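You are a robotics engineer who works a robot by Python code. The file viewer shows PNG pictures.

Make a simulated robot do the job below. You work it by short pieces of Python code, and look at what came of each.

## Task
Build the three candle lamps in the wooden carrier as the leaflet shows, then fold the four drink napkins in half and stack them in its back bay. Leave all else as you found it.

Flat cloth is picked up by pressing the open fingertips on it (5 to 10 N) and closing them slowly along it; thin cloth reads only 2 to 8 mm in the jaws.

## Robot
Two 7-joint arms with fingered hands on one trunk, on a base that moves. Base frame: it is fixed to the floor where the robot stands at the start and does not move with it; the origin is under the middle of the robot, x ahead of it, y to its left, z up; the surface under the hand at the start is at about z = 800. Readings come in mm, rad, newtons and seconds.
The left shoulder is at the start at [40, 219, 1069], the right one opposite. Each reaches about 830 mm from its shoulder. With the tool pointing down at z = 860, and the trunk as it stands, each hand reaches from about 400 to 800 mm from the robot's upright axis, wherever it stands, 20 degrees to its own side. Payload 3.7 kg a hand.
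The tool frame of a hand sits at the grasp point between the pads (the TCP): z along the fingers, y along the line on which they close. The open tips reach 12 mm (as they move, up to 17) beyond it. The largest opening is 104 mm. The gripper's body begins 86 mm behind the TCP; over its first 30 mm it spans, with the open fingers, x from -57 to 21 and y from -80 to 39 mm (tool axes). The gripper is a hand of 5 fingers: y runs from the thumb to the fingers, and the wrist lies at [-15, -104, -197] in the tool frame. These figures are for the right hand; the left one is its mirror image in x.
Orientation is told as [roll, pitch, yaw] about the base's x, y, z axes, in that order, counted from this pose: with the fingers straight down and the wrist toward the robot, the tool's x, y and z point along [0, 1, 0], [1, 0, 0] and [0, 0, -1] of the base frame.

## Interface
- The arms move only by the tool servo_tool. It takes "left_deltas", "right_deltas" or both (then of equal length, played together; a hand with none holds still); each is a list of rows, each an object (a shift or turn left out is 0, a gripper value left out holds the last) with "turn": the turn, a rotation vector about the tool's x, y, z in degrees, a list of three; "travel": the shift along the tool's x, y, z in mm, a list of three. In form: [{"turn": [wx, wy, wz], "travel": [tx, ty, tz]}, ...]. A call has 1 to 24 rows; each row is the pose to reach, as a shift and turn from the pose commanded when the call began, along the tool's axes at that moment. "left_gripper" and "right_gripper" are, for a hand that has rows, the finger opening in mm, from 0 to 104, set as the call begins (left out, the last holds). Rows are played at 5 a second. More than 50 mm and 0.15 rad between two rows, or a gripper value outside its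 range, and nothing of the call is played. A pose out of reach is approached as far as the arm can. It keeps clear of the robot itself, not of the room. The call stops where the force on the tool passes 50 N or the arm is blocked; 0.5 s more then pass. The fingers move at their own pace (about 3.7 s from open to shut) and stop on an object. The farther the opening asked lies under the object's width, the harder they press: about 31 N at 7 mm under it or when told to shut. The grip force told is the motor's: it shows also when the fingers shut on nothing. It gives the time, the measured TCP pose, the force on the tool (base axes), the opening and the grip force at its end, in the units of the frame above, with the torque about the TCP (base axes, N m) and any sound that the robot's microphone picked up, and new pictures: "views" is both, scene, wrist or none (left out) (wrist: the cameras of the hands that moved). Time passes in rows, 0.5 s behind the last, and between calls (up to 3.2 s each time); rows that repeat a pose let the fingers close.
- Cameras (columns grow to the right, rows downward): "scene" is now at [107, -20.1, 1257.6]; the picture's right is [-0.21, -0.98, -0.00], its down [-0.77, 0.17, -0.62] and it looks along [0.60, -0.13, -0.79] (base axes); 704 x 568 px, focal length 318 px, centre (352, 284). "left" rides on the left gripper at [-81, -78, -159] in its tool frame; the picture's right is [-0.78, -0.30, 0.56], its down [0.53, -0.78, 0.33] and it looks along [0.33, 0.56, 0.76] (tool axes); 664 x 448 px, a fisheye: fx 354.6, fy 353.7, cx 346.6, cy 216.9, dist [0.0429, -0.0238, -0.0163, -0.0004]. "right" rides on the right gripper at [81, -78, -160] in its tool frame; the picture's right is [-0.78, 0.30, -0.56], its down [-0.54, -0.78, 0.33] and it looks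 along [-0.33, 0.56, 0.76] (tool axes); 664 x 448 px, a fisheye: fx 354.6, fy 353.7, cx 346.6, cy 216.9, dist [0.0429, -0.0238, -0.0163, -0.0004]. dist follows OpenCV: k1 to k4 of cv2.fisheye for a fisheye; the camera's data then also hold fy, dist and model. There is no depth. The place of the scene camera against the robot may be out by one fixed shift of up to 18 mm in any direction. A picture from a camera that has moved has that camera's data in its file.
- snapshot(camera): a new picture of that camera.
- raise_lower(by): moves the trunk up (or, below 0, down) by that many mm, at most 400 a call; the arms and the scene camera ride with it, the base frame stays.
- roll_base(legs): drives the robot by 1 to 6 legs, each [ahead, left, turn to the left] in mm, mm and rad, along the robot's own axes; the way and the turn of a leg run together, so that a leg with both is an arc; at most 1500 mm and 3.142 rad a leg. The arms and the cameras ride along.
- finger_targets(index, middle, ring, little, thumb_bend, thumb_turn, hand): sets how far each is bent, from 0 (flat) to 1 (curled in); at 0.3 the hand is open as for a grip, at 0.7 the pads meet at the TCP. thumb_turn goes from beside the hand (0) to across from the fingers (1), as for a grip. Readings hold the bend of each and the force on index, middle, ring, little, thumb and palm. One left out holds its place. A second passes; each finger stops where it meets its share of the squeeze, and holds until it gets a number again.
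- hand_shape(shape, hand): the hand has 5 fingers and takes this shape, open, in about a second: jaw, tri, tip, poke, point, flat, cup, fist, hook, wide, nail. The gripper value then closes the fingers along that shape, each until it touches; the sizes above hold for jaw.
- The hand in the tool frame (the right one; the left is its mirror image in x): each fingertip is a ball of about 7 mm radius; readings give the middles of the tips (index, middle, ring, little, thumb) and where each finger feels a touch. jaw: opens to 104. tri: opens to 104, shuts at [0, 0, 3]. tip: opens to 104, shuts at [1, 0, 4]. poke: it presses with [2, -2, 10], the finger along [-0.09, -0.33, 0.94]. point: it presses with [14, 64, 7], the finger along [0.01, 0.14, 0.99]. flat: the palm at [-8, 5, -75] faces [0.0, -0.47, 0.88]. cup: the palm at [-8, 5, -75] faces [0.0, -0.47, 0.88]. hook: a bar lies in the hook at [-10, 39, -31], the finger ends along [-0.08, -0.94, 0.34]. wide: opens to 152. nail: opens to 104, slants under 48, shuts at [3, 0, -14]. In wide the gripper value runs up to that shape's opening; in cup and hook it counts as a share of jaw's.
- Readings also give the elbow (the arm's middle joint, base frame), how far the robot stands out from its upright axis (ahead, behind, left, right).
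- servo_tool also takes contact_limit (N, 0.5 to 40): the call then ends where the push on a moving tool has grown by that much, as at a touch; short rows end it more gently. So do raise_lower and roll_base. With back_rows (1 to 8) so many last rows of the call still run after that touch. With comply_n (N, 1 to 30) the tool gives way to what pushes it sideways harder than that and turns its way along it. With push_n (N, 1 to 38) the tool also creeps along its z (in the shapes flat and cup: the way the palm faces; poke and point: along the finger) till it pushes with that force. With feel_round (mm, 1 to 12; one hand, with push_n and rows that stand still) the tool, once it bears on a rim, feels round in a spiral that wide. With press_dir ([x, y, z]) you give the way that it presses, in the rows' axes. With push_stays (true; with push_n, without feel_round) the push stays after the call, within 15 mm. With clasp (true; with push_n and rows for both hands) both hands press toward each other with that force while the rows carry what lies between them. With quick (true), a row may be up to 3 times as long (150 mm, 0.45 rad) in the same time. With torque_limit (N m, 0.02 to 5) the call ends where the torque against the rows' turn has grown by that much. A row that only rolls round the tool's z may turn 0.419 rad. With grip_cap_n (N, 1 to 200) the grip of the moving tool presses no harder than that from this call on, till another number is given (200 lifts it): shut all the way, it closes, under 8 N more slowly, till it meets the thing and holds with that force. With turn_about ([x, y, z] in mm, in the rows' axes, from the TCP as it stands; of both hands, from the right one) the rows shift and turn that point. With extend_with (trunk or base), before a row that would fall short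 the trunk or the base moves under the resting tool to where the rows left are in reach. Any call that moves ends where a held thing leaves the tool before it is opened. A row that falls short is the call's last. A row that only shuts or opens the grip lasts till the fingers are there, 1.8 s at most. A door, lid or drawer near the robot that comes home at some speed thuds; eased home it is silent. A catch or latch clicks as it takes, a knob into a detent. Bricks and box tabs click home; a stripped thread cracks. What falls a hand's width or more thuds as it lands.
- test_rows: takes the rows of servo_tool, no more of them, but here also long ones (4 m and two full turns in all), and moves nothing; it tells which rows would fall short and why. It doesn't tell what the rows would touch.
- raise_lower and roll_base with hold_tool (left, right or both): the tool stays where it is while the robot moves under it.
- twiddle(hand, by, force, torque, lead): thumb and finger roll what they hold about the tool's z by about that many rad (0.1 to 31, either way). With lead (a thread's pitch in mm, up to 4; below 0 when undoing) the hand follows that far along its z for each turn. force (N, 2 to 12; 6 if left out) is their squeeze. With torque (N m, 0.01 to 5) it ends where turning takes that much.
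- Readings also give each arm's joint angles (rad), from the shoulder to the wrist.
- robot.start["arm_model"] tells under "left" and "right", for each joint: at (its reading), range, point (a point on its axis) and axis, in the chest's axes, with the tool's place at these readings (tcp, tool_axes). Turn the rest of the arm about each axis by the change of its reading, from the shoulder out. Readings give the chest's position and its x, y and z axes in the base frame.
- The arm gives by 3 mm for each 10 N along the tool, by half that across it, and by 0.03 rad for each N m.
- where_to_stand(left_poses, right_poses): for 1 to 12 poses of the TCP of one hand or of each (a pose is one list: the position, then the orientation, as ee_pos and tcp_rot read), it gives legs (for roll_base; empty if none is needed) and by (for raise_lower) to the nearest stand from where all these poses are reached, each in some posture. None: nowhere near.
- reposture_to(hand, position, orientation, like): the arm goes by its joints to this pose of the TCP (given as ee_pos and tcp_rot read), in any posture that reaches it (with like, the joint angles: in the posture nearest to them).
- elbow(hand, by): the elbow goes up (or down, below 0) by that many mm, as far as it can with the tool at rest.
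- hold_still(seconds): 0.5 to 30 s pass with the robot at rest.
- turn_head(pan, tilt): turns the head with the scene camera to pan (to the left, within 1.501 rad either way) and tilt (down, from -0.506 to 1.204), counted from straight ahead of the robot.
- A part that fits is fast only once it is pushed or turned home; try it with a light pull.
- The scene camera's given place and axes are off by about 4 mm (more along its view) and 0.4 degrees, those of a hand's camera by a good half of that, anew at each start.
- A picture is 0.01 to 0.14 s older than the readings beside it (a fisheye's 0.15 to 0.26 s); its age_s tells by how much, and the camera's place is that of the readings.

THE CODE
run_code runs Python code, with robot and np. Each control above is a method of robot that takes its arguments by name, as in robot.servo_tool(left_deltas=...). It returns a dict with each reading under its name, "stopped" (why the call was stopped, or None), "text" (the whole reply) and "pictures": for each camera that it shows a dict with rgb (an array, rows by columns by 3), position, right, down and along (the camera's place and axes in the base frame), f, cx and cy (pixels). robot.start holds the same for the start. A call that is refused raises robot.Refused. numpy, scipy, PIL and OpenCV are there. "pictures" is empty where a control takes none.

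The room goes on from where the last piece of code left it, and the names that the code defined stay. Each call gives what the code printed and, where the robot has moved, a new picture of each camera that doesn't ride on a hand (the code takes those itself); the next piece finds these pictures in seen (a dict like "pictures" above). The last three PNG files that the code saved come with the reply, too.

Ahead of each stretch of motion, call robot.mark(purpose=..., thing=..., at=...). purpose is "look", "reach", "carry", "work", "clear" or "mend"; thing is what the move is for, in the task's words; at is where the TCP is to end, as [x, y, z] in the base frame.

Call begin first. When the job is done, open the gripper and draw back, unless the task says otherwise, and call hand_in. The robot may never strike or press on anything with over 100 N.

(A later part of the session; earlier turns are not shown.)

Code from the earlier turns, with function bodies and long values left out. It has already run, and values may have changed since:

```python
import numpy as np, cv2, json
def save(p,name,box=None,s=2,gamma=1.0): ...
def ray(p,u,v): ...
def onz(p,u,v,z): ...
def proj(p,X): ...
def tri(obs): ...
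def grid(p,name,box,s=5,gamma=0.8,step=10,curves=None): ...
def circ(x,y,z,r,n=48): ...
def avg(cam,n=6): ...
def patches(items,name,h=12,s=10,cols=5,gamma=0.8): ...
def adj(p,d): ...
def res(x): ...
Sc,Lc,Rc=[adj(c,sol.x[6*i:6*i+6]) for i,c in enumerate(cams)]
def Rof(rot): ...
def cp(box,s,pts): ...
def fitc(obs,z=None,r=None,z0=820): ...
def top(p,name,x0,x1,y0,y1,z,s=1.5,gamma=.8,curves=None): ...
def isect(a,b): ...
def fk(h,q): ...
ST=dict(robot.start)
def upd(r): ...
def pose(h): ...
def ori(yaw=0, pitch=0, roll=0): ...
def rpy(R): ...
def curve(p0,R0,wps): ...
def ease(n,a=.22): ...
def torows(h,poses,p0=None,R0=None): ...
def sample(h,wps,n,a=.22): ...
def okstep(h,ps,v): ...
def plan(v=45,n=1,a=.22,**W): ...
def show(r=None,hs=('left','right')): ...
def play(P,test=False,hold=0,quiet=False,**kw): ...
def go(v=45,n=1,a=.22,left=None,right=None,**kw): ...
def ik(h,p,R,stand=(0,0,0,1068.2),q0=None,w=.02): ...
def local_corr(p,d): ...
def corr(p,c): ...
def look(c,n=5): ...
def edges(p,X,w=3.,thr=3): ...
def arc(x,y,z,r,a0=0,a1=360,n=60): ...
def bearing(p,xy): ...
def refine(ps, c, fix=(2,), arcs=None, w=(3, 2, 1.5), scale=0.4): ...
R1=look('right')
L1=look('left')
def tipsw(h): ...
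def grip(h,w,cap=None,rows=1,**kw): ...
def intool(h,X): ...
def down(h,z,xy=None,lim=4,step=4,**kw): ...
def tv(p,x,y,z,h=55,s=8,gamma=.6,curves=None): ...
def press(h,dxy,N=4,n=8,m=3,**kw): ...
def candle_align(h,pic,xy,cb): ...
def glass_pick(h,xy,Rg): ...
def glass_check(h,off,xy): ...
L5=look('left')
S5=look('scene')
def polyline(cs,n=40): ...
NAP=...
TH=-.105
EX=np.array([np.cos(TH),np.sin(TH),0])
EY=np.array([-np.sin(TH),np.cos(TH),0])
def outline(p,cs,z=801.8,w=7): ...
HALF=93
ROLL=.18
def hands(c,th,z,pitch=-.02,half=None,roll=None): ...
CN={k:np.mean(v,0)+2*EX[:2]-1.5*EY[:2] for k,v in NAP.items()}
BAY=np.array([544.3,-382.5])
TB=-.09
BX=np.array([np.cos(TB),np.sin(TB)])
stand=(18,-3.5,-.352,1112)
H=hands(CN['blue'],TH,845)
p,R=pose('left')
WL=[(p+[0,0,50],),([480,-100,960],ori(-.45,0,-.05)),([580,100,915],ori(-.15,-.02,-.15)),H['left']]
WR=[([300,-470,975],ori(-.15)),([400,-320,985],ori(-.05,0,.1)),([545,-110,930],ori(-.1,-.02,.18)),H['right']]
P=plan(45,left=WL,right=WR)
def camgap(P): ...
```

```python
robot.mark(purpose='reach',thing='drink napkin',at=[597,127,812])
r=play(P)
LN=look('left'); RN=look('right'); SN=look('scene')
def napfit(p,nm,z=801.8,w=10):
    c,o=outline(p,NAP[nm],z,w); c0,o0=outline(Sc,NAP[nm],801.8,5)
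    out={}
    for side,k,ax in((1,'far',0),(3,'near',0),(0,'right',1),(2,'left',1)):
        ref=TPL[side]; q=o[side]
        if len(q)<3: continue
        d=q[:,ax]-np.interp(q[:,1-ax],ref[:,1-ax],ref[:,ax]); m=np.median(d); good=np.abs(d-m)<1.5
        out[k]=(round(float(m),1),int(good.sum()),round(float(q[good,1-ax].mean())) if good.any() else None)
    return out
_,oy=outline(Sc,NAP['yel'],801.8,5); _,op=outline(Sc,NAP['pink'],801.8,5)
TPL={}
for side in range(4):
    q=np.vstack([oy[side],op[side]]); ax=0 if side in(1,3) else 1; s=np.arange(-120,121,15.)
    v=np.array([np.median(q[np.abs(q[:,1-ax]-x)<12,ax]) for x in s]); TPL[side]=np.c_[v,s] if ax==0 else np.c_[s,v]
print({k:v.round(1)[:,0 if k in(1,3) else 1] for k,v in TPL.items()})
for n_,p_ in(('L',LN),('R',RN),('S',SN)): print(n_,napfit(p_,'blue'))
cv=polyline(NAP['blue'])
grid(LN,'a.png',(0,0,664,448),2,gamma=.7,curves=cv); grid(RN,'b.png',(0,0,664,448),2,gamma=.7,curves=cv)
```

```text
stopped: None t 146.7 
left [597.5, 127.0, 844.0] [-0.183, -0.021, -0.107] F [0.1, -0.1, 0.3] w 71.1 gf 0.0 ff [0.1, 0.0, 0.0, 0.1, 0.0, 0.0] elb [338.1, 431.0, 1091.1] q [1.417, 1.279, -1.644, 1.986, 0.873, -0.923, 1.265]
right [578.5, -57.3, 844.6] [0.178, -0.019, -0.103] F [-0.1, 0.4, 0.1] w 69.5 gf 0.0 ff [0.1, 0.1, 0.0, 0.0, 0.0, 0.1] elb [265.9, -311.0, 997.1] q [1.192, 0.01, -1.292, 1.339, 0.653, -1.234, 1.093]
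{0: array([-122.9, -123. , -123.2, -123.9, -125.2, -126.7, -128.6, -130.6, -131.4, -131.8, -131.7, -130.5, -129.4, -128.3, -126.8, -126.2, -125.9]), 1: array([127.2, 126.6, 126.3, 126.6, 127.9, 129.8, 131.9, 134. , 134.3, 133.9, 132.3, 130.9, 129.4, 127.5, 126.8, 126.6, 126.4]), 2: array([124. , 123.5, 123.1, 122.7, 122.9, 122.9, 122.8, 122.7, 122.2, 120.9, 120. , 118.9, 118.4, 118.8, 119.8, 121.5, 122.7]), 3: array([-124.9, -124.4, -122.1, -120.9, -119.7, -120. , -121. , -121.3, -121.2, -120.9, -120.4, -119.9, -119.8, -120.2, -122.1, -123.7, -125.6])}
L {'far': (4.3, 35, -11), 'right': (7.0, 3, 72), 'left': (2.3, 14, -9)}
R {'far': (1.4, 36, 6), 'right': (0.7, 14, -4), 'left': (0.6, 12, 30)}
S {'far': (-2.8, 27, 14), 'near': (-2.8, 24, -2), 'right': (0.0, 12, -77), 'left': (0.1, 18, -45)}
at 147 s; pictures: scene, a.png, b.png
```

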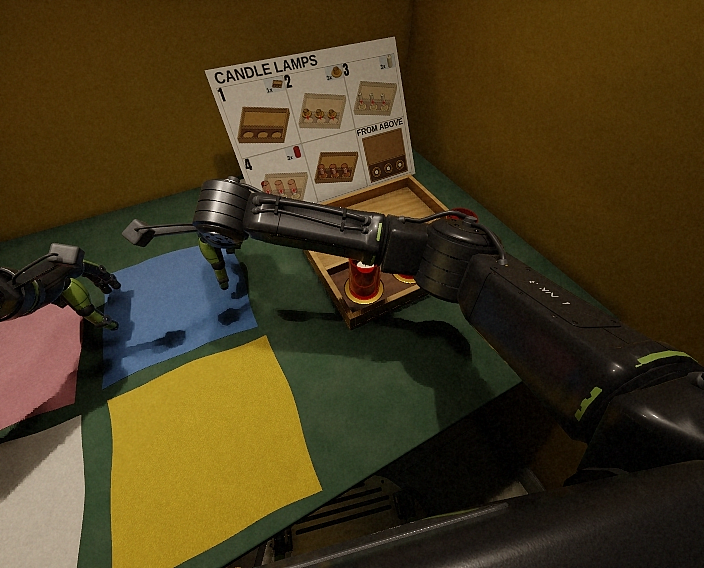

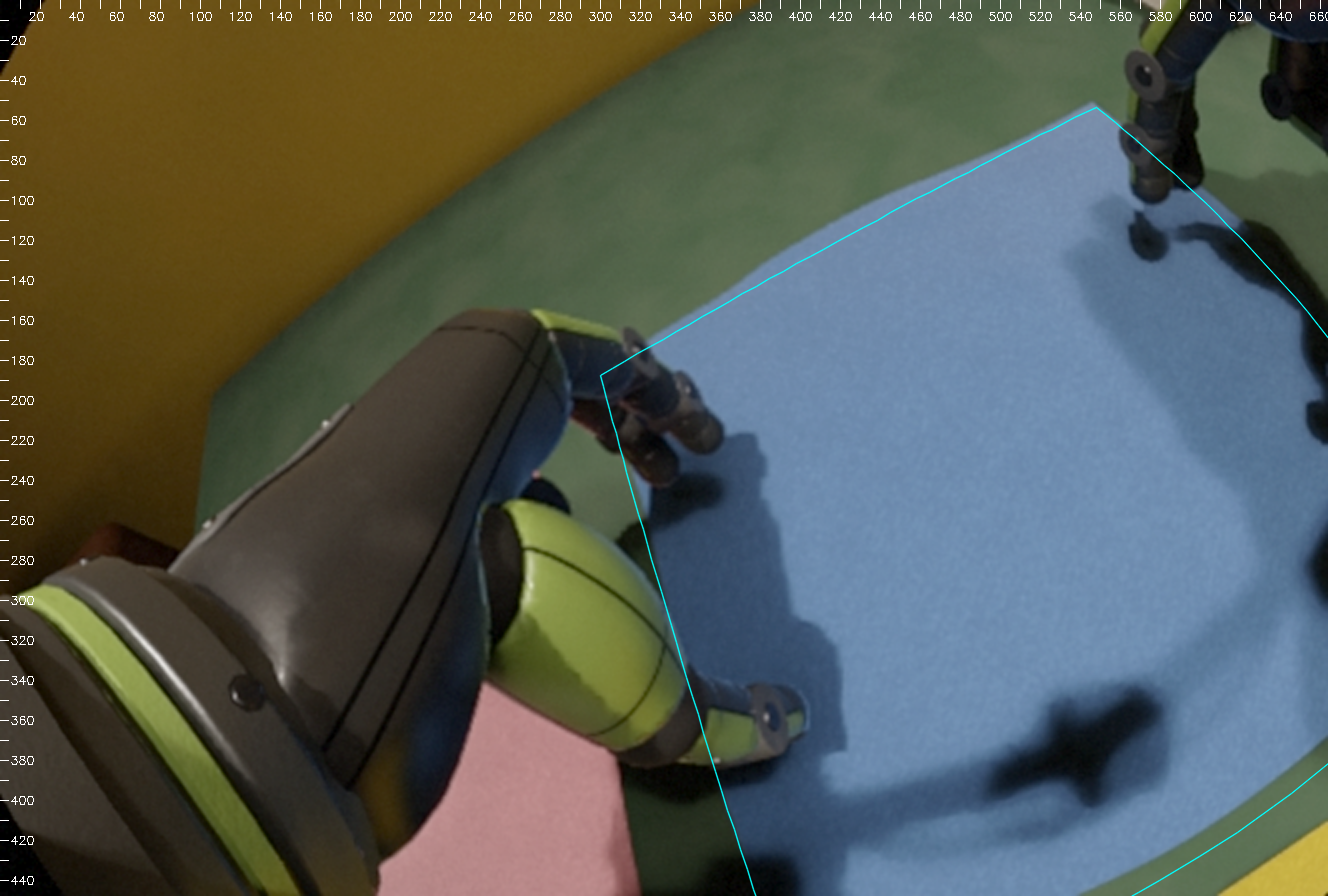

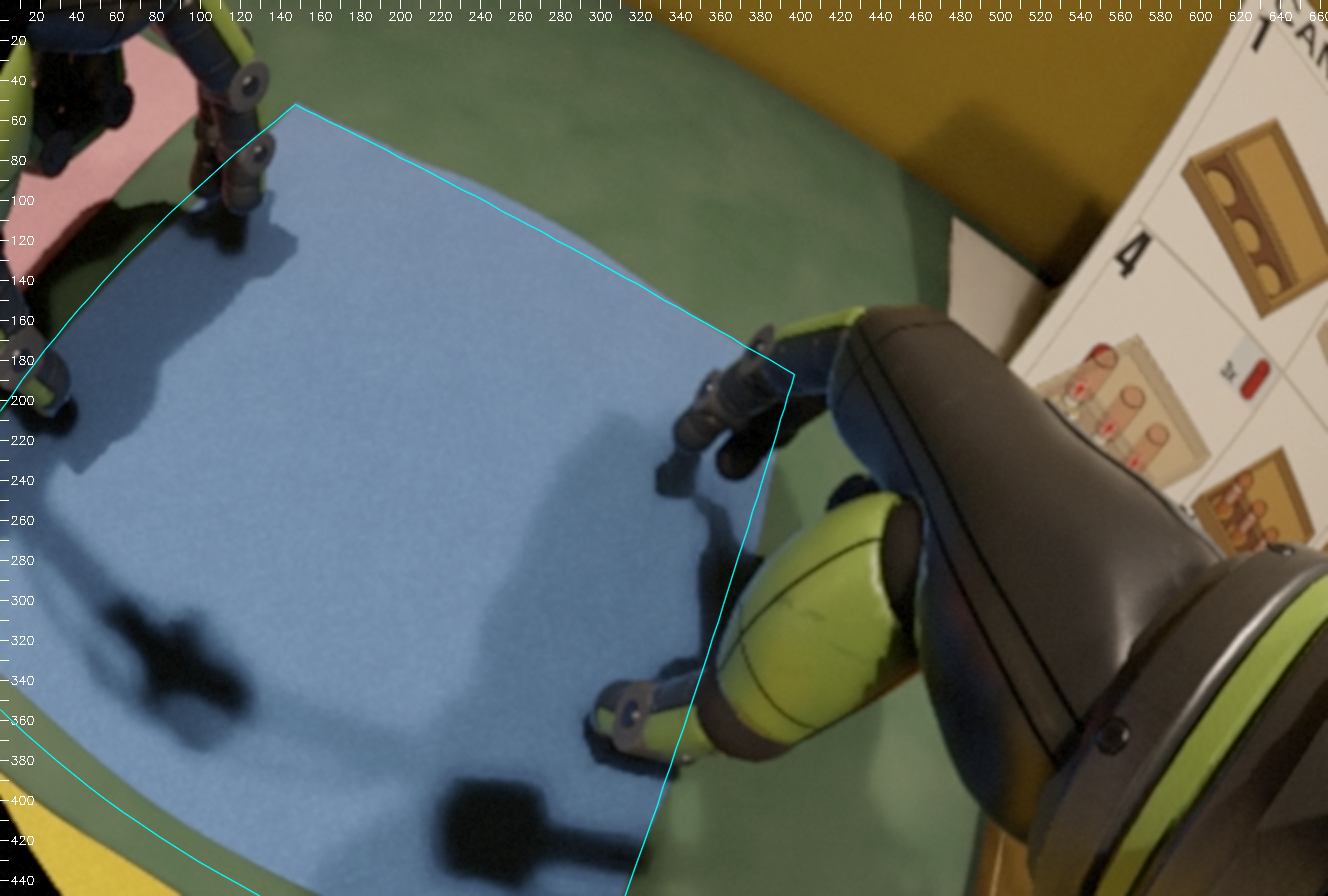

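```python
def napfit(p,nm,z=801.8,w=12,shift=(0,0)):
    c=np.r_[np.mean(NAP[nm],0)+shift,z]; out={}
    for side,k,ax in((1,'far',0),(3,'near',0),(0,'right',1),(2,'left',1)):
        ref=TPL[side]; s=np.arange(-118,119,4.); v=np.interp(s,ref[:,1-ax],ref[:,ax]); uv=np.c_[v,s] if ax==0 else np.c_[s,v]
        X=c+uv[:,:1]*EX+uv[:,1:]*EY; E=edges(p,X,w,thr=8)
        if len(E)<3: continue
        Q=np.array([onz(p,a,b,z) for a,b in E])-c; q=np.c_[Q@EX,Q@EY]
        d=q[:,ax]-np.interp(q[:,1-ax],ref[:,1-ax],ref[:,ax]); cnt=np.array([(np.abs(d-x)<1.2).sum() for x in d]); good=np.abs(d-d[cnt.argmax()])<1.5
        out[k]=(round(float(np.median(d[good])),1),int(good.sum()),round(float(q[good,1-ax].mean())))
    return out
for n_,p_ in(('L',LN),('R',RN)): print(n_,napfit(p_,'blue'))
print('R cam sees left tips at',proj(RN,tipsw('left')[[0,1,4]]),' L cam sees right tips at',proj(LN,tipsw('right')[[0,1,4]]))
grid(RN,'a.png',(0,0,200,240),4,gamma=.6,curves=[t[None] for t in tipsw('left')]); grid(LN,'b.png',(464,0,664,240),4,gamma=.6,curves=[t[None] for t in tipsw('right')])
```

```text
L {'far': (4.3, 54, -13), 'near': (0.9, 19, -6), 'right': (-1.1, 7, 82), 'left': (2.9, 24, -13)}
R {'far': (1.4, 56, 8), 'near': (2.4, 26, 15), 'right': (0.0, 21, -12), 'left': (0.5, 23, 26)}
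R cam sees left tips at [[116.61  92.99]
 [ 98.63  86.12]
 [ 18.31 188.41]]  L cam sees right tips at [[577.99  91.46]
 [596.54  85.58]
 [676.74 186.52]]
at 147 s; pictures: a.png, b.png
```

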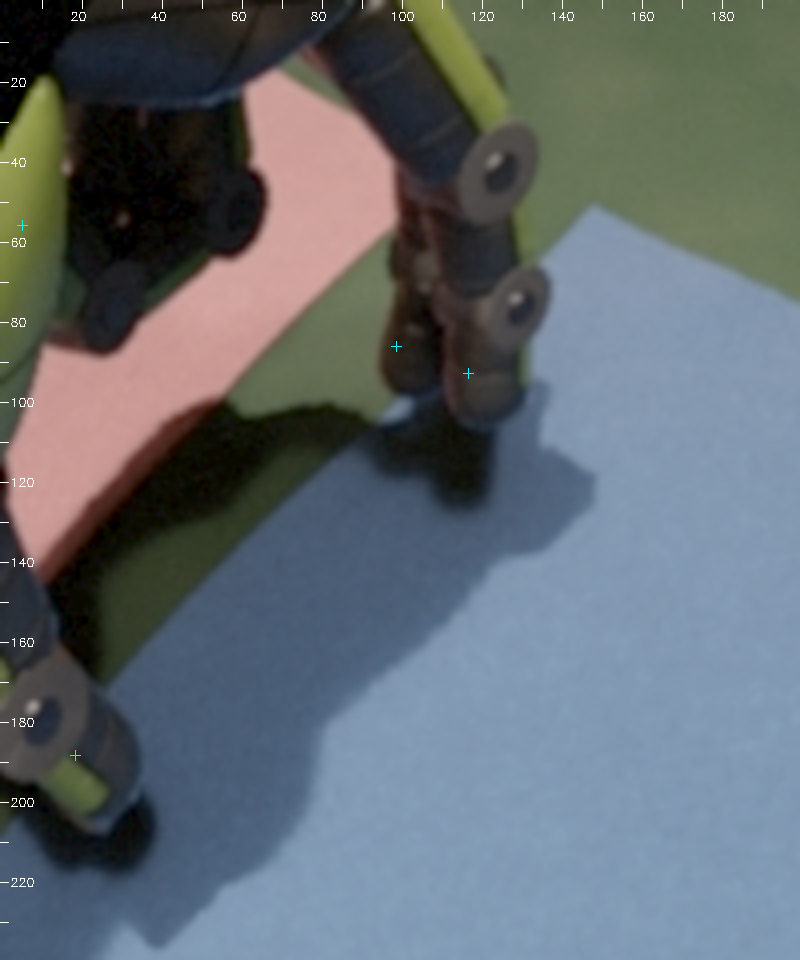

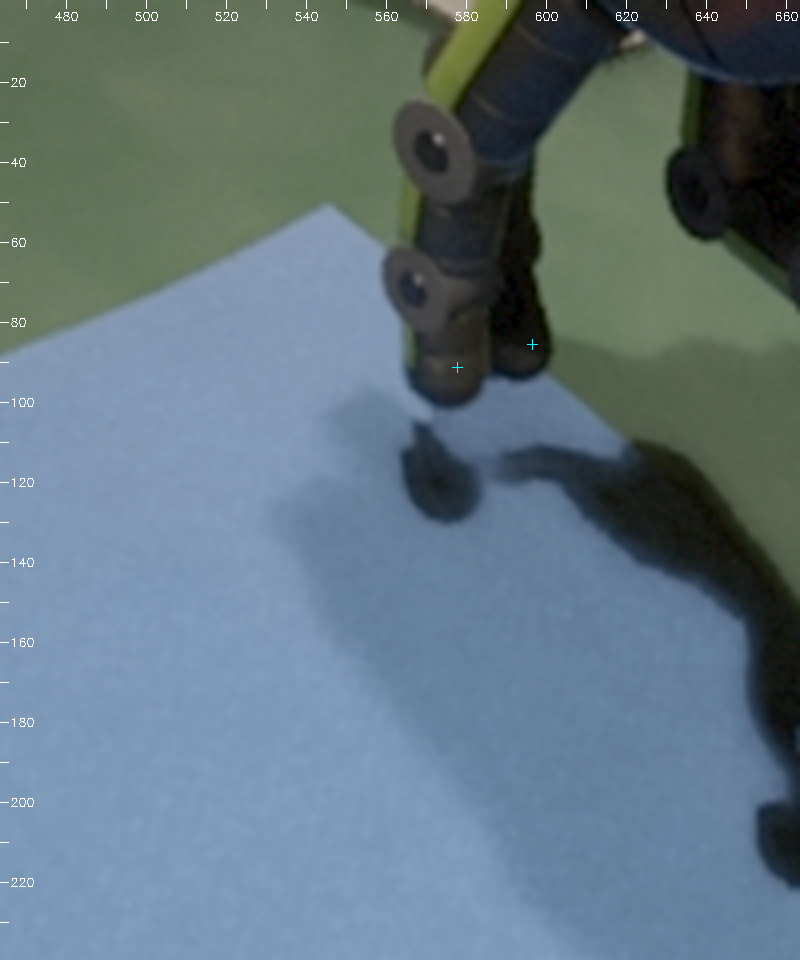

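```python
H=hands(CN['blue']+2*EX[:2],TH,821)
robot.mark(purpose='reach',thing='drink napkin',at=[599,127,814])
r=go(v=6,n=6,left=[H['left']],right=[H['right']],left_gripper=40,right_gripper=40)
r=upd(robot.servo_tool(left_deltas=[{}]*7,right_deltas=[{}]*7,push_n=6)); show(r)
for h in('left','right'): print(ST[h+'_fingertips'],tipsw(h)[[0,1,4]],ST[h+'_wrist_torque'])
```

```text
stopped: None t 148.3 
left [599.7, 127.7, 820.9] [-0.181, -0.023, -0.107] F [0.0, -0.1, 0.8] w 39.2 gf 0.0 ff [0.1, 0.0, 0.0, 0.0, 0.0, 0.0] elb [341.0, 427.0, 1084.0] q [1.365, 1.262, -1.656, 1.957, 0.813, -0.876, 1.3]
right [579.4, -57.6, 820.5] [0.178, -0.019, -0.103] F [0.3, 0.1, 0.2] w 39.6 gf 0.1 ff [0.0, 0.1, 0.0, 0.1, 0.0, 0.0] elb [261.1, -308.1, 985.0] q [1.154, 0.007, -1.309, 1.311, 0.62, -1.19, 1.091]
stopped: None t 150.2 
left [600.1, 125.7, 816.2] [-0.181, -0.028, -0.108] F [0.1, 0.6, 5.9] w 40.5 gf 0.0 ff [0.0, 2.6, 0.0, 0.0, 0.2, 0.0] elb [342.9, 424.9, 1080.9] q [1.347, 1.251, -1.656, 1.944, 0.791, -0.864, 1.312]
right [580.6, -57.3, 816.5] [0.178, -0.026, -0.103] F [0.1, -1.0, 8.3] w 38.1 gf 0.1 ff [0.0, 3.3, 0.0, 0.1, 0.1, 0.1] elb [261.2, -306.2, 983.0] q [1.145, 0.002, -1.312, 1.295, 0.606, -1.173, 1.089]
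[[-8.1, 27.4, 3.8], [8.6, 27.2, 2.9], [24.8, -6.5, -54.7], [36.4, -7.8, -62.0], [-0.5, -28.6, 3.2]] [[626.46 114.14 814.69]
 [628.11 130.65 812.56]
 [571.65 127.71 812.34]] [0.05, 0.0, -0.01]
[[8.6, 25.3, 3.8], [-9.3, 25.2, 4.2], [-25.0, -7.0, -55.3], [-36.7, -7.7, -62.1], [0.1, -27.7, 2.8]] [[606.75 -50.82 814.94]
 [604.94 -68.27 811.38]
 [553.19 -53.87 813.04]] [-0.11, 0.02, -0.02]
at 150 s; pictures: scene
```

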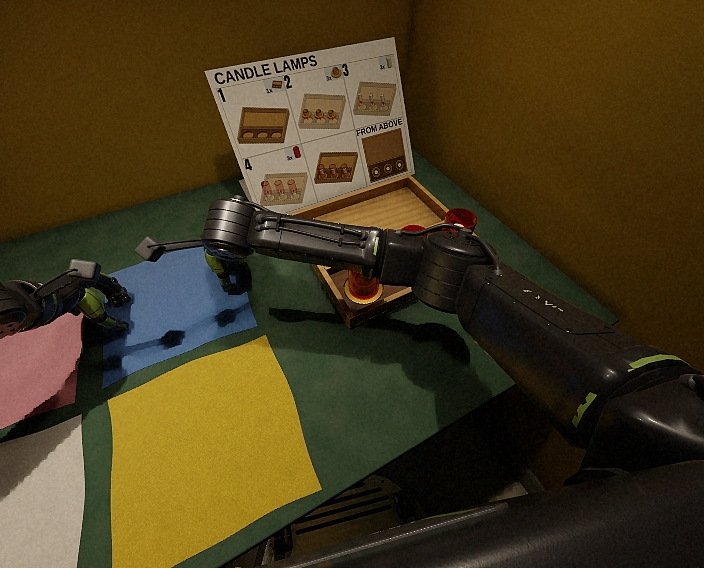

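```python
robot.mark(purpose='work',thing='drink napkin',at=[600,126,816])
r=upd(robot.servo_tool(left_deltas=[{}]*10,right_deltas=[{}]*10,push_n=6,left_gripper=0,right_gripper=0,grip_cap_n=22)); show(r)
for h in('left','right'): print(ST[h+'_fingertips'],ST[h+'_wrist_torque'])
LN=look('left'); RN=look('right'); SN=look('scene')
for n_,p_ in(('L',LN),('R',RN)): print(n_,napfit(p_,'blue',w=40))
grid(LN,'a.png',(200,0,664,448),2,gamma=.7,curves=cv); grid(RN,'b.png',(0,0,464,448),2,gamma=.7,curves=cv); grid(SN,'c.png',(40,200,300,420),4,gamma=.7,curves=cv)
```

```text
stopped: None t 154.3 
left [601.3, 124.8, 818.3] [-0.183, -0.031, -0.108] F [2.4, -0.9, 6.3] w 0.0 gf 22.0 ff [0.0, 0.1, 0.0, 0.0, 0.1, 0.1] elb [343.0, 426.0, 1081.9] q [1.353, 1.253, -1.653, 1.95, 0.792, -0.867, 1.312]
right [580.5, -56.1, 816.7] [0.18, -0.022, -0.101] F [2.1, 1.1, 3.3] w 0.0 gf 22.2 ff [0.0, 0.0, 0.0, 0.0, 0.0, 0.0] elb [261.2, -306.2, 983.0] q [1.145, 0.002, -1.311, 1.299, 0.607, -1.178, 1.089]
[[-8.1, -1.3, 2.9], [9.1, 7.6, 4.6], [25.3, -5.6, -63.7], [37.7, -5.2, -70.3], [2.7, 2.0, 1.7]] [0.04, -0.03, -0.03]
[[9.0, 0.4, 4.2], [-10.6, 4.6, 2.5], [-25.4, -6.6, -64.2], [-37.1, -6.1, -69.9], [-0.4, 3.7, 1.9]] [-0.02, 0.01, 0.04]
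L {'far': (-11.1, 56, -6), 'near': (3.3, 6, 1), 'right': (1.7, 9, 97), 'left': (4.1, 13, -50)}
R {'far': (-13.1, 58, -2), 'near': (4.8, 7, 6), 'right': (2.8, 8, -35), 'left': (37.4, 11, 60)}
at 157 s; pictures: scene, a.png, b.png, c.png
```

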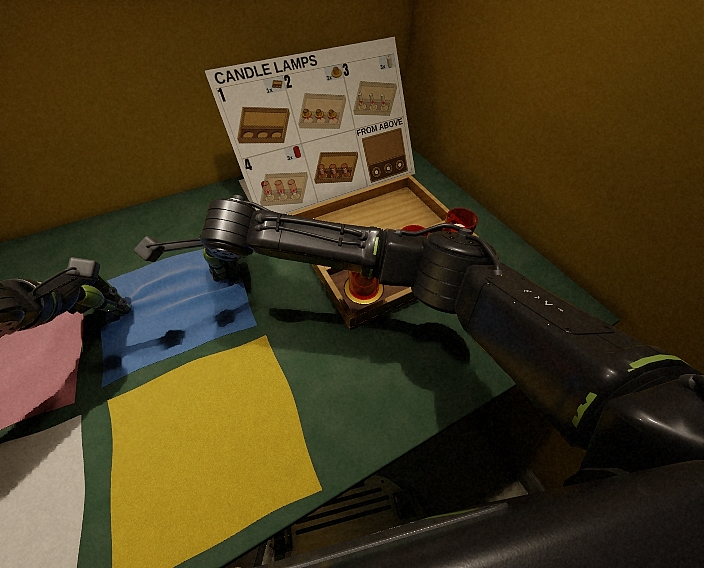

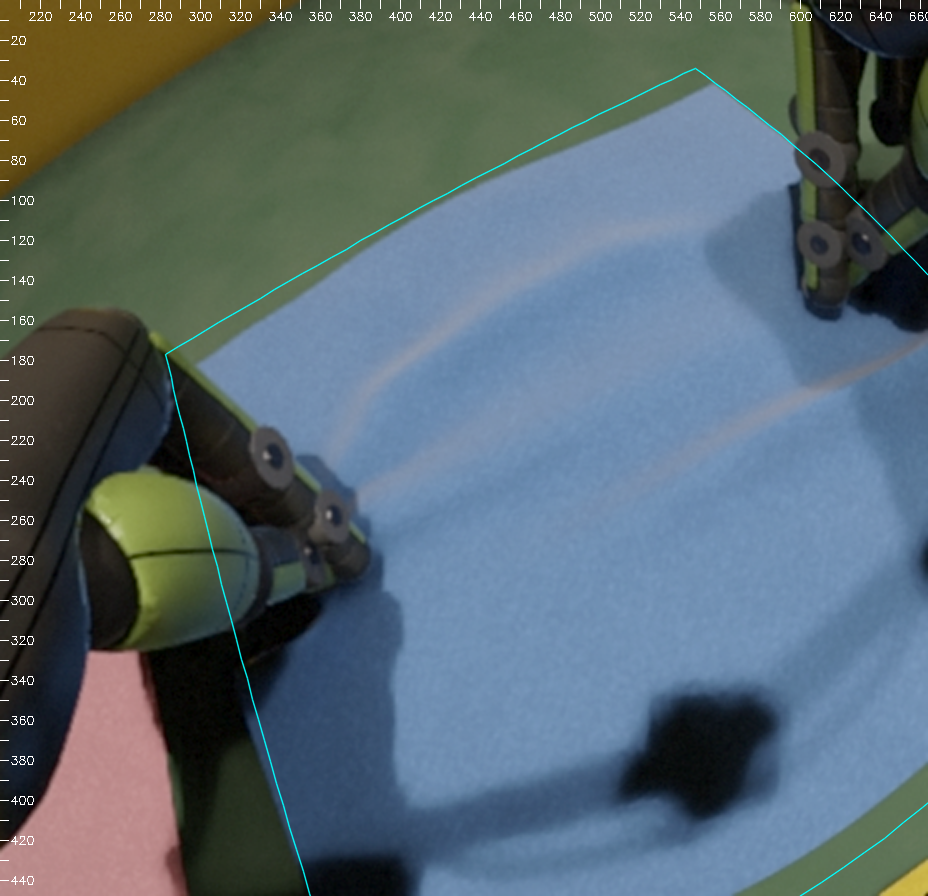

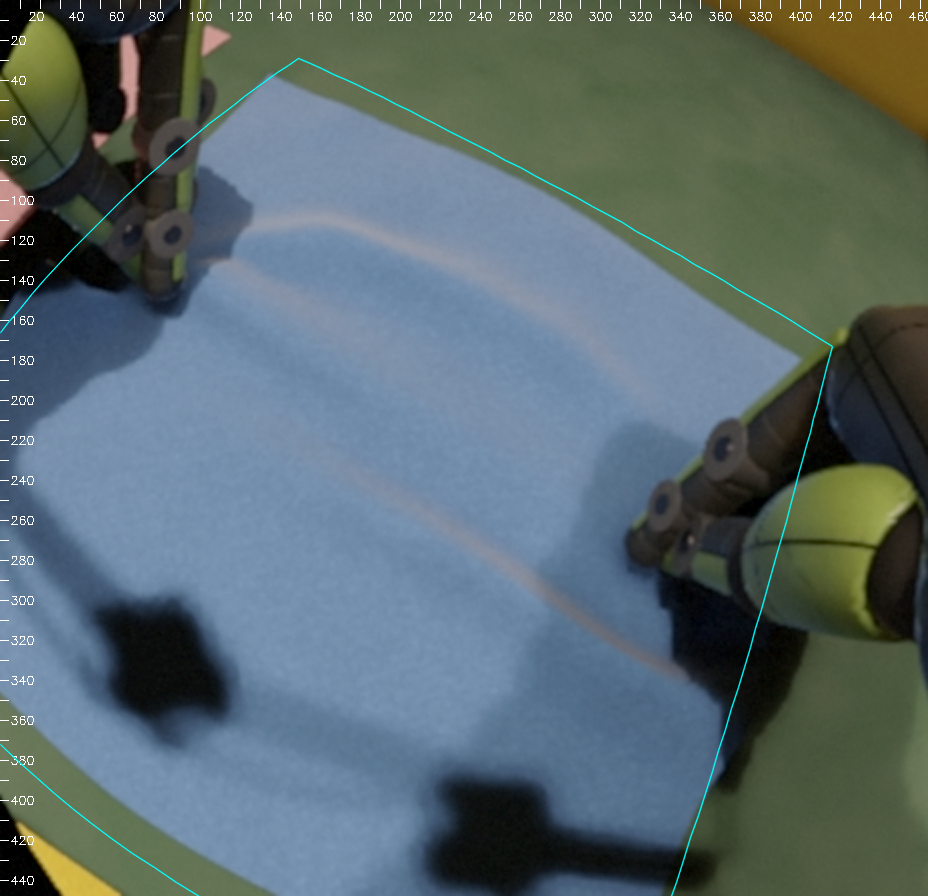

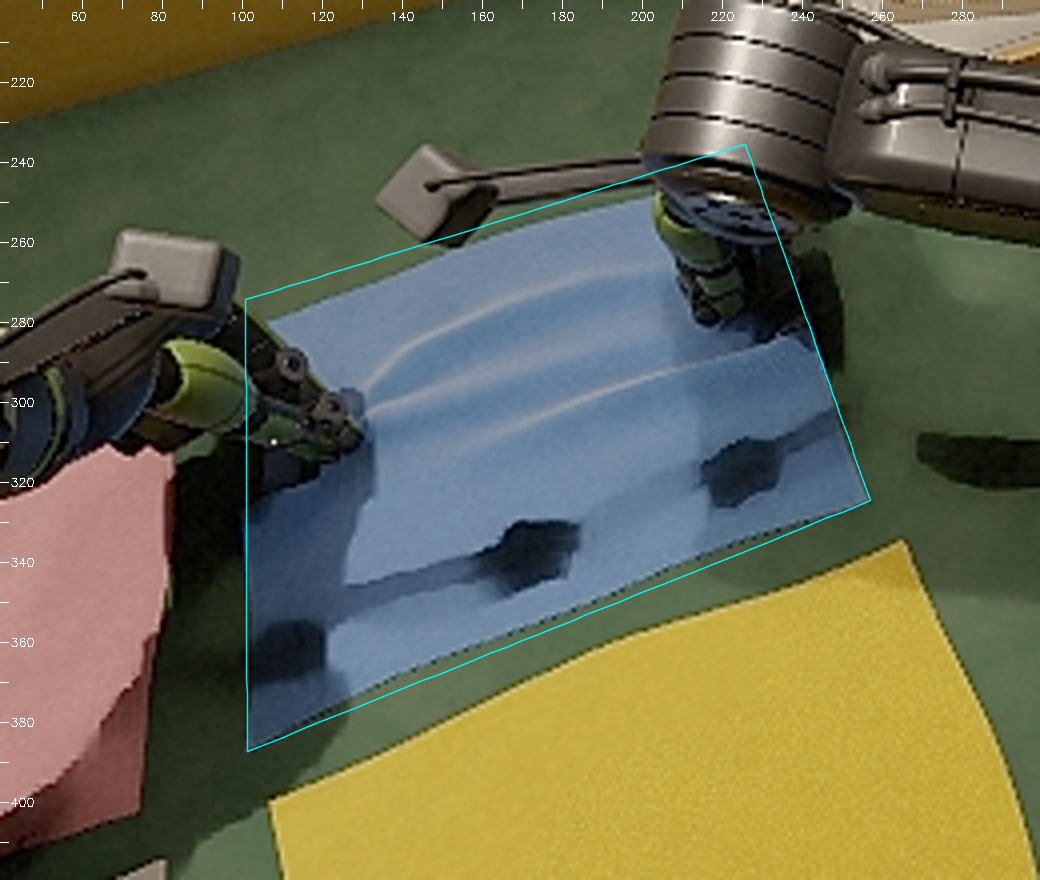

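```python
print(r['text'])
robot.mark(purpose='work',thing='drink napkin',at=[601,125,840])
pl,Rl=pose('left'); pr,Rr_=pose('right')
r=go(v=6,left=[(pl+[0,0,22],)],right=[(pr+[0,0,22],)])
LN=look('left'); RN=look('right'); SN=look('scene')
for n_,p_ in(('L',LN),('R',RN)): print(n_,napfit(p_,'blue',w=40))
grid(LN,'a.png',(200,0,664,448),2,gamma=.7,curves=cv); grid(RN,'b.png',(0,0,464,448),2,gamma=.7,curves=cv); grid(SN,'c.png',(40,200,300,420),4,gamma=.7,curves=cv)
```

```text
time: 154.3
left_ee_pos: [601.3, 124.8, 818.3]
left_tcp_rot: [-0.183, -0.031, -0.108]
left_force: [2.4, -0.9, 6.3]
left_mean force: [3.23, -0.58, 6.59]
left_wrist_torque: [0.04, -0.03, -0.03]
left_gripper_width: 0.0
left_grip_force: 22.0
left_shape: tri
left_bend: [0.71, 0.69, 1.0, 1.0, 0.7, 1.0]
left_finger forces: [0.0, 0.1, 0.0, 0.0, 0.1, 0.1]
left_fingertips: [[-8.1, -1.3, 2.9], [9.1, 7.6, 4.6], [25.3, -5.6, -63.7], [37.7, -5.2, -70.3], [2.7, 2.0, 1.7]]
left_joint angles: [1.353, 1.253, -1.653, 1.95, 0.792, -0.867, 1.312]
left_elbow: [343.0, 426.0, 1081.9]
right_ee_pos: [580.5, -56.1, 816.7]
right_tcp_rot: [0.18, -0.022, -0.101]
right_force: [2.1, 1.1, 3.3]
right_mean force: [3.16, 0.11, 5.28]
right_wrist_torque: [-0.02, 0.01, 0.04]
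right_gripper_width: 0.0
right_grip_force: 22.2
right_shape: tri
right_bend: [0.7, 0.71, 1.0, 1.0, 0.7, 1.0]
right_finger forces: [0.0, 0.0, 0.0, 0.0, 0.0, 0.0]
right_fingertips: [[9.0, 0.4, 4.2], [-10.6, 4.6, 2.5], [-25.4, -6.6, -64.2], [-37.1, -6.1, -69.9], [-0.4, 3.7, 1.9]]
right_joint angles: [1.145, 0.002, -1.311, 1.299, 0.607, -1.178, 1.089]
right_elbow: [261.2, -306.2, 983.0]
left joints allow a turn about the tool's z of: [0.524, -2.269]
right joints allow a turn about the tool's z of: [0.873, -1.571]
trunk travel left (down, up): [-346.0, 126.0]
robot x, y, heading: [21.3, -3.5, -0.352]
stands out: [590.0, 380.0, 580.0, 280.0]
chest position: [22.0, -2.2, 1108.5]
chest axes: [[0.9383, -0.3457, -0.0015], [0.3457, 0.9383, -0.0019], [0.0021, 0.0012, 1.0]]
head pan, tilt: [-0.216, 0.906]
stopped: None t 158.8 
left [599.7, 126.0, 837.0] [-0.179, -0.021, -0.101] F [0.1, -0.2, 0.6] w 0.0 gf 3.5 ff [0.0, 0.0, 0.1, 0.0, 0.0, 0.0] elb [340.1, 428.1, 1086.8] q [1.386, 1.267, -1.628, 1.974, 0.852, -0.922, 1.279]
right [579.8, -56.9, 836.7] [0.178, -0.019, -0.103] F [0.1, -0.1, 0.0] w 0.0 gf 2.7 ff [0.0, 0.0, 0.0, 0.0, 0.0, 0.1] elb [264.1, -308.4, 990.9] q [1.173, 0.003, -1.286, 1.325, 0.632, -1.223, 1.082]
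L {'far': (-11.0, 54, -8), 'near': (3.3, 8, 1), 'right': (2.6, 9, 90), 'left': (4.1, 18, -32)}
R {'far': (-13.5, 53, -1), 'near': (4.5, 9, 8), 'right': (-0.0, 9, -23), 'left': (37.0, 10, 68)}
at 159 s; pictures: scene, a.png, b.png, c.png
```

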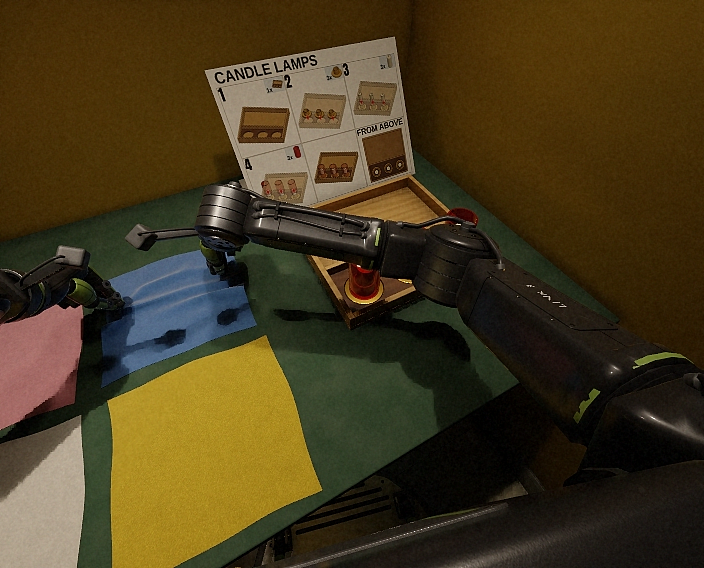

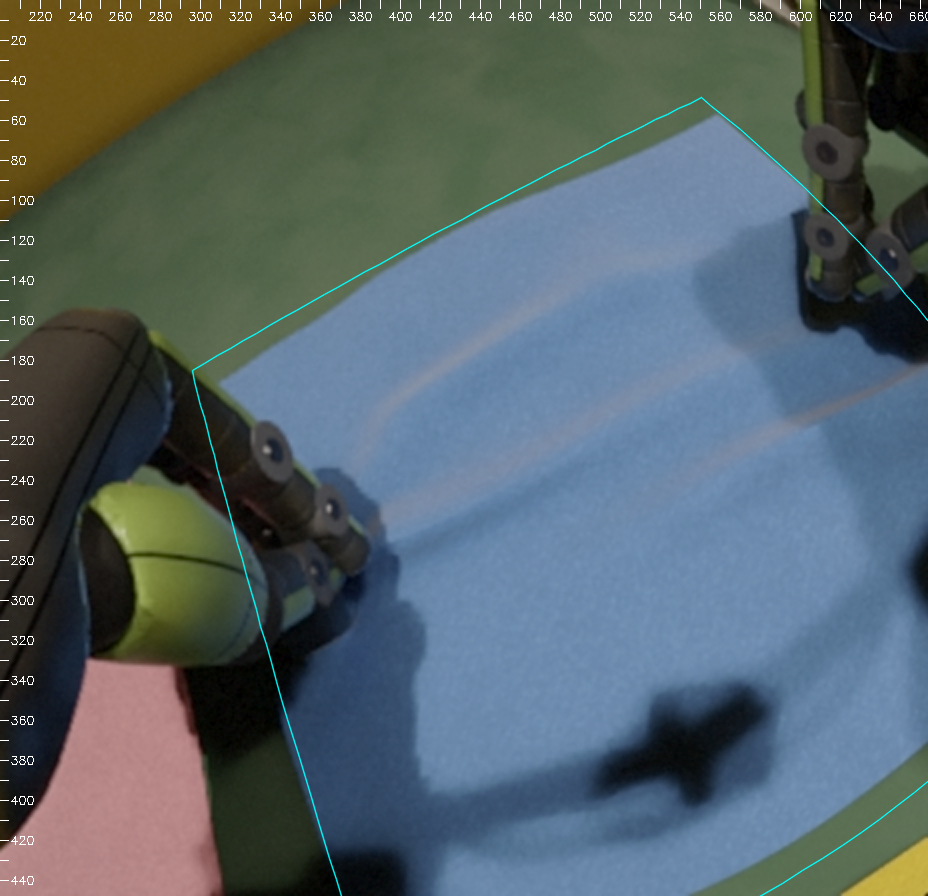

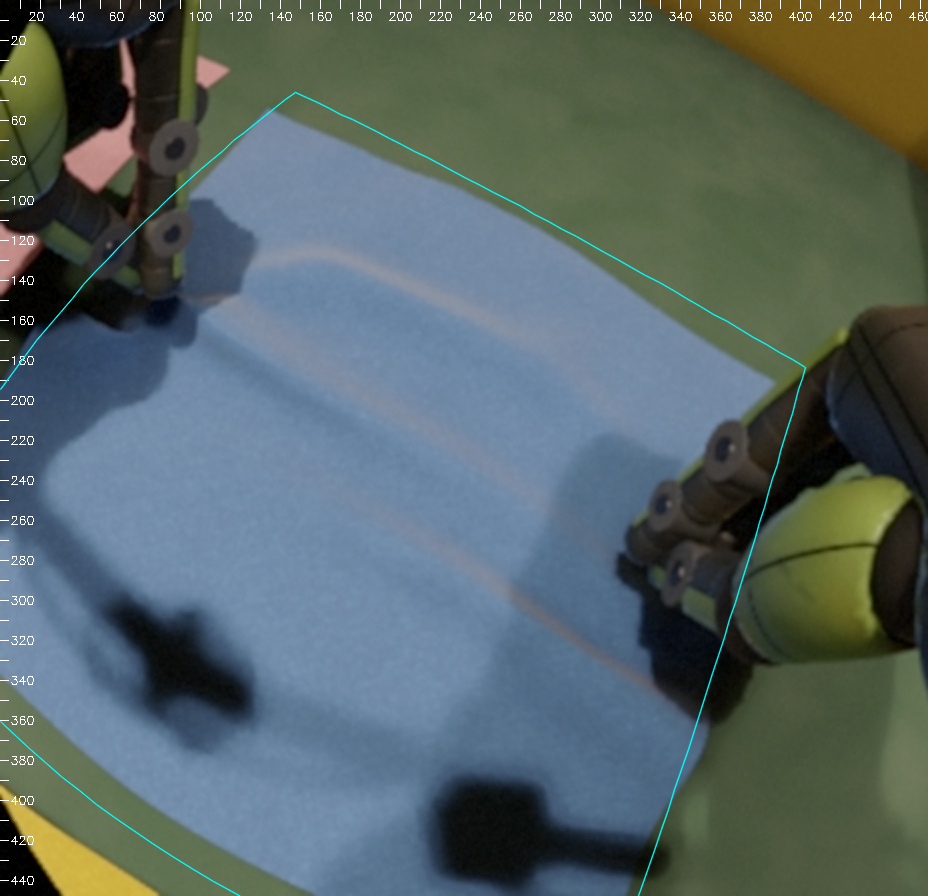

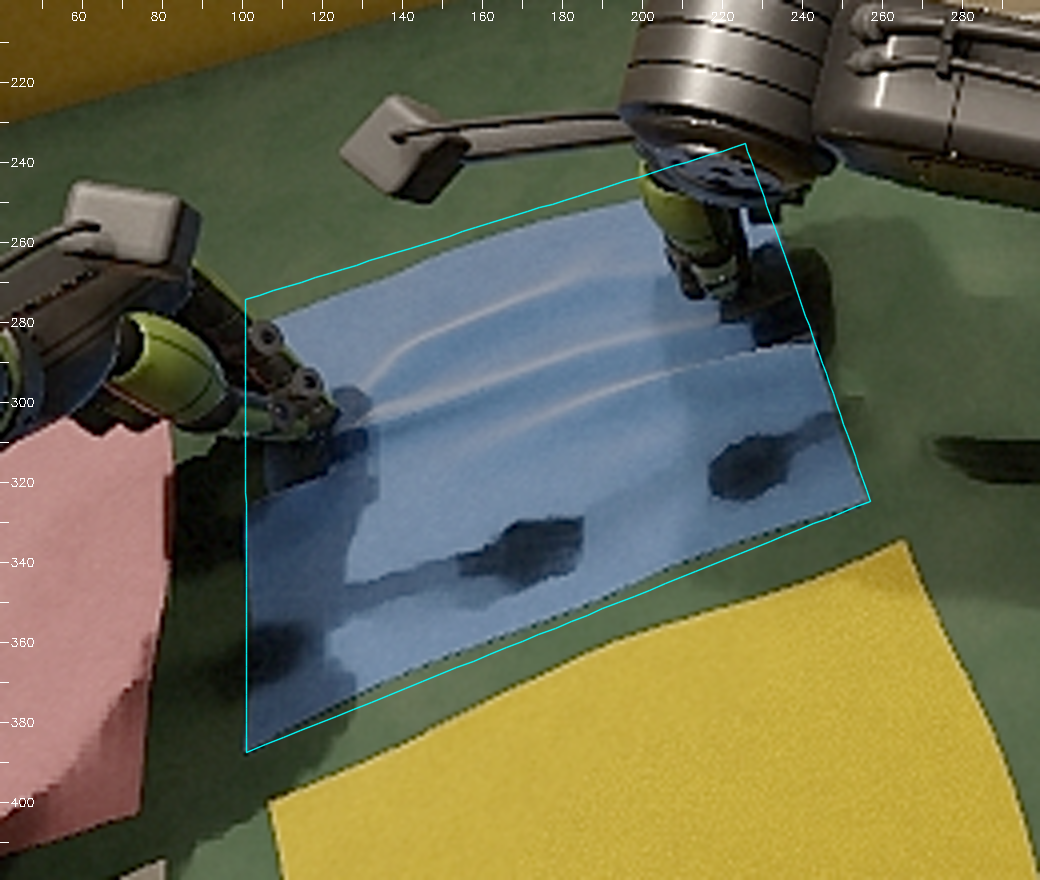

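```python
robot.mark(purpose='mend',thing='drink napkin',at=[593,127,816])
for h in('left','right'):
    r=upd(robot.hand_shape(shape='tip',hand=h)); print(ST[h+'_fingertips'],ST[h+'_gripper_width'])
H=hands(CN['blue']-4.5*EX[:2],TH,823,pitch=-.025)
r=go(v=5,n=5,left=[H['left']],right=[H['right']],left_gripper=78,right_gripper=78)
for h in('left','right'): print(ST[h+'_fingertips'],ST[h+'_wrist_torque'])
r=upd(robot.servo_tool(left_deltas=[{}]*7,right_deltas=[{}]*7,push_n=8)); show(r)
for h in('left','right'): print(ST[h+'_fingertips'],tipsw(h)[[0,4]],ST[h+'_wrist_torque'])
LN=look('left'); RN=look('right')
grid(LN,'a.png',(200,0,664,448),2,gamma=.7,curves=cv); grid(RN,'b.png',(0,0,464,448),2,gamma=.7,curves=cv)
```

```text
[[-4.6, 56.4, 4.2], [9.7, -2.8, -44.3], [24.5, -8.2, -57.6], [35.8, -6.7, -63.8], [1.6, -55.3, 1.8]] 95.0
[[4.6, 57.2, 3.3], [-9.9, -2.6, -44.2], [-25.2, -6.0, -57.2], [-36.4, -8.4, -62.4], [0.3, -56.3, 2.0]] 89.8
stopped: None t 162.5 
left [592.9, 127.8, 823.1] [-0.181, -0.017, -0.108] F [0.3, -0.1, 0.5] w 78.5 gf 0.0 ff [0.0, 0.1, 0.1, 0.0, 0.0, 0.0] elb [338.0, 430.2, 1084.0] q [1.353, 1.276, -1.639, 1.983, 0.812, -0.894, 1.302]
right [573.9, -57.0, 823.1] [0.181, -0.03, -0.112] F [-0.1, 0.0, 0.4] w 77.4 gf 0.0 ff [0.0, 0.0, 0.0, 0.1, 0.0, 0.0] elb [258.9, -310.9, 981.1] q [1.14, 0.019, -1.3, 1.353, 0.59, -1.211, 1.115]
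[[0.0, 45.7, 3.3], [9.2, -3.7, -47.0], [24.9, -6.7, -54.5], [35.8, -7.9, -62.0], [-0.1, -47.3, 2.8]] [0.04, 0.07, -0.01]
[[-0.2, 45.0, 3.9], [-8.7, -4.1, -47.6], [-25.2, -7.0, -55.3], [-36.6, -7.9, -61.4], [-0.2, -46.7, 2.7]] [-0.01, 0.03, 0.01]
stopped: None t 164.2 
left [593.2, 125.4, 814.3] [-0.182, -0.012, -0.11] F [1.5, 1.3, 7.4] w 77.7 gf 0.1 ff [0.0, 0.0, 0.0, 0.1, 2.3, 0.1] elb [341.1, 427.2, 1079.9] q [1.332, 1.258, -1.641, 1.963, 0.799, -0.88, 1.311]
right [574.0, -54.7, 815.2] [0.183, -0.023, -0.11] F [1.5, -1.2, 7.8] w 78.1 gf 0.1 ff [0.0, 0.0, 0.0, 0.0, 7.3, 0.1] elb [258.0, -307.2, 977.9] q [1.127, 0.009, -1.304, 1.328, 0.586, -1.196, 1.108]
[[0.0, 45.7, 3.3], [9.2, -3.7, -47.0], [24.9, -6.7, -54.5], [35.8, -7.9, -62.0], [1.5, -46.9, 3.0]] [[638.59 119.79 811.6 ]
 [546.73 131.47 810.52]] [0.11, 0.38, -0.09]
[[-0.1, 46.4, 3.3], [-8.7, -4.1, -47.6], [-25.2, -7.0, -55.3], [-36.6, -7.9, -61.4], [-1.1, -47.3, 3.1]] [[620.24 -59.3  813.  ]
 [527.02 -50.03 810.86]] [-0.01, 0.4, 0.07]
at 164 s; pictures: scene, a.png, b.png
```

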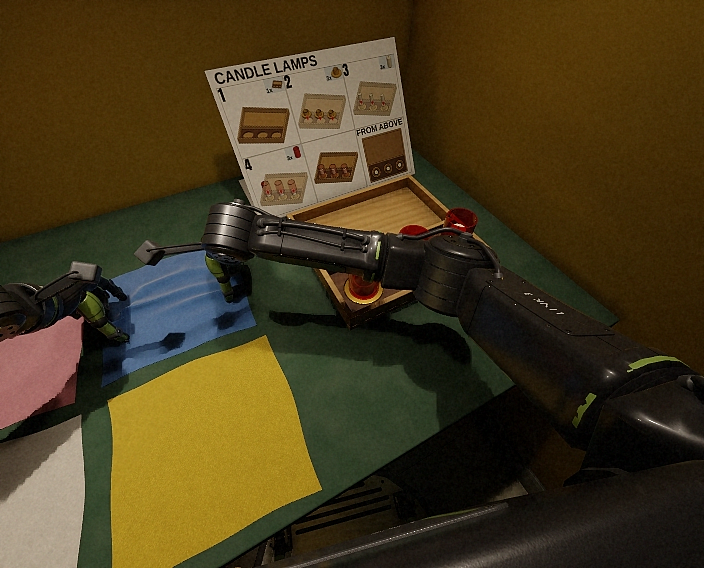

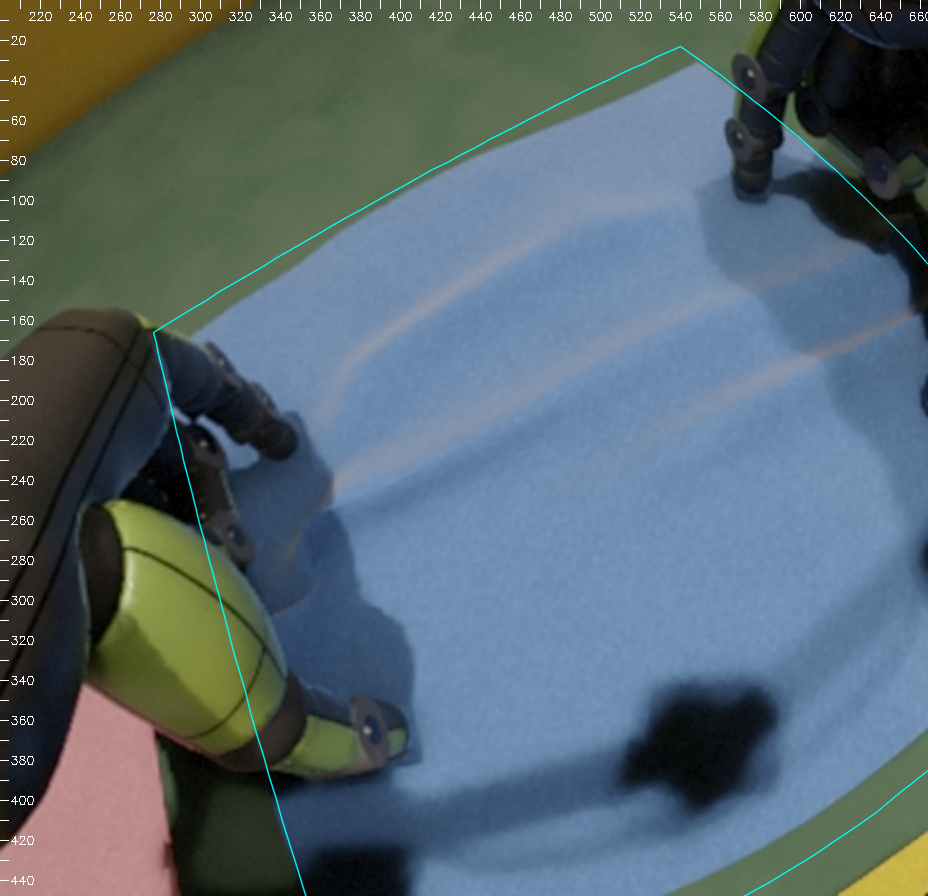

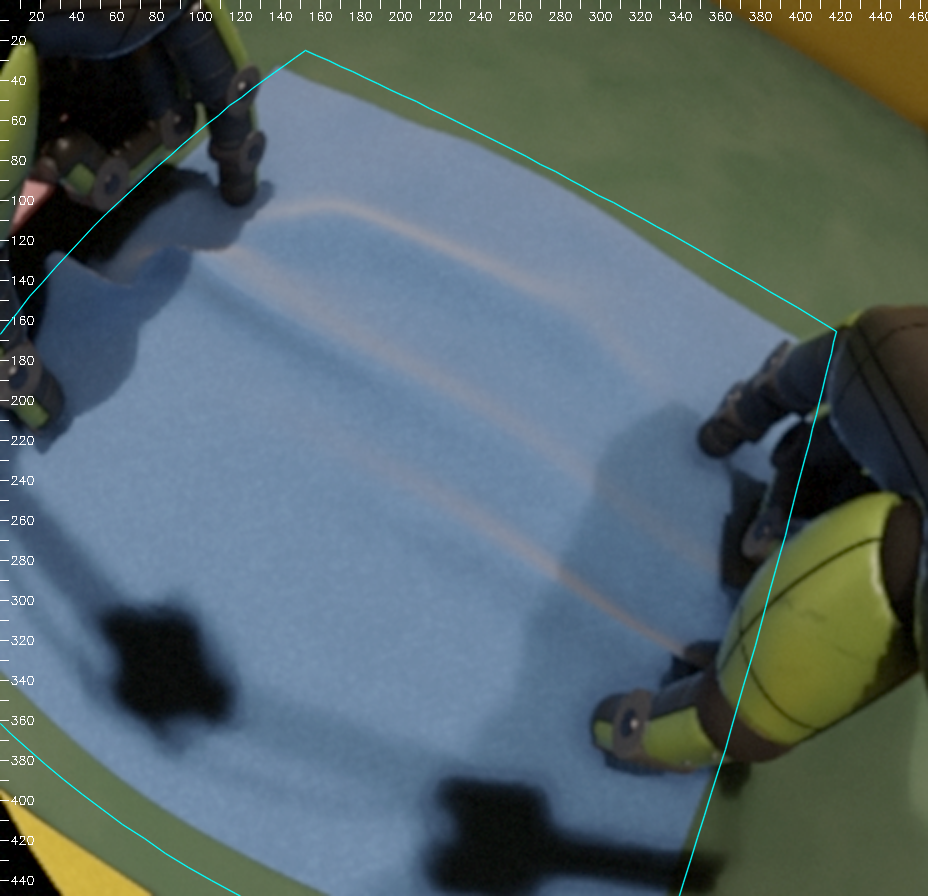

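```python
T0={'left':np.array([.04,.05,-.01]),'right':np.array([-.01,.03,.01])}
def share(h):
    # fraction of the push on the thumb, from the torque about the TCP
    F=np.array(ST[h+'_force']); T=np.array(ST[h+'_wrist_torque'])-T0[h]; p,R=pose(h); ex=R[:,1].copy(); ex[2]=0; ex/=np.linalg.norm(ex); ey=np.cross([0,0,1],ex)
    tp=np.array(ST[h+'_fingertips']); x=-(T@ey+.011*(F@ex))/max(F[2],1)*1000
    return float((tp[0,1]-x)/(tp[0,1]-tp[4,1])),round(float(F@ex),1)
def pstep(dl,dr,w=None,n=4,N=8,**kw):
    a={}
    for h,d in(('left',dl),('right',dr)):
        a[h+'_deltas']=[{'turn':[float(np.degrees(d))*min(1,(i+1)/2),0,0]} for i in range(n)]
        if w is not None: a[h+'_gripper']=w
    r=upd(robot.servo_tool(**a,push_n=N,**kw))
    print('t',r['time'],r['stopped'])
    for h in('left','right'): print(' ',h,ST[h+'_ee_pos'],ST[h+'_tcp_rot'],'F',ST[h+'_force'],'T',ST[h+'_wrist_torque'],'w',ST[h+'_gripper_width'],'share',np.round(share(h),2),'tips',ST[h+'_fingertips'][0],ST[h+'_fingertips'][4],ST[h+'_finger forces'][0],ST[h+'_finger forces'][4])
    return r
print(share('left'),share('right'))
r=pstep(.014,.022)
```

```text
(1.0050499668709156, 1.3) (1.0228129948708564, 1.6)
t 165.6 None
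  left [592.6, 124.6, 815.1] [-0.183, -0.011, -0.112] F [-1.0, 1.3, 8.9] T [0.07, 0.23, -0.05] w 76.6 share [ 0.7 -1.1] tips [0.2, 38.5, 5.1] [0.6, -44.1, 3.8] 0.2 1.4
  right [574.2, -54.9, 814.7] [0.188, -0.007, -0.108] F [1.8, -1.0, 8.1] T [-0.03, 0.41, 0.06] w 81.8 share [1.01 1.9 ] tips [-0.1, 46.4, 3.3] [-0.2, -47.7, 4.3] 0.1 6.2
at 166 s; pictures: scene
```

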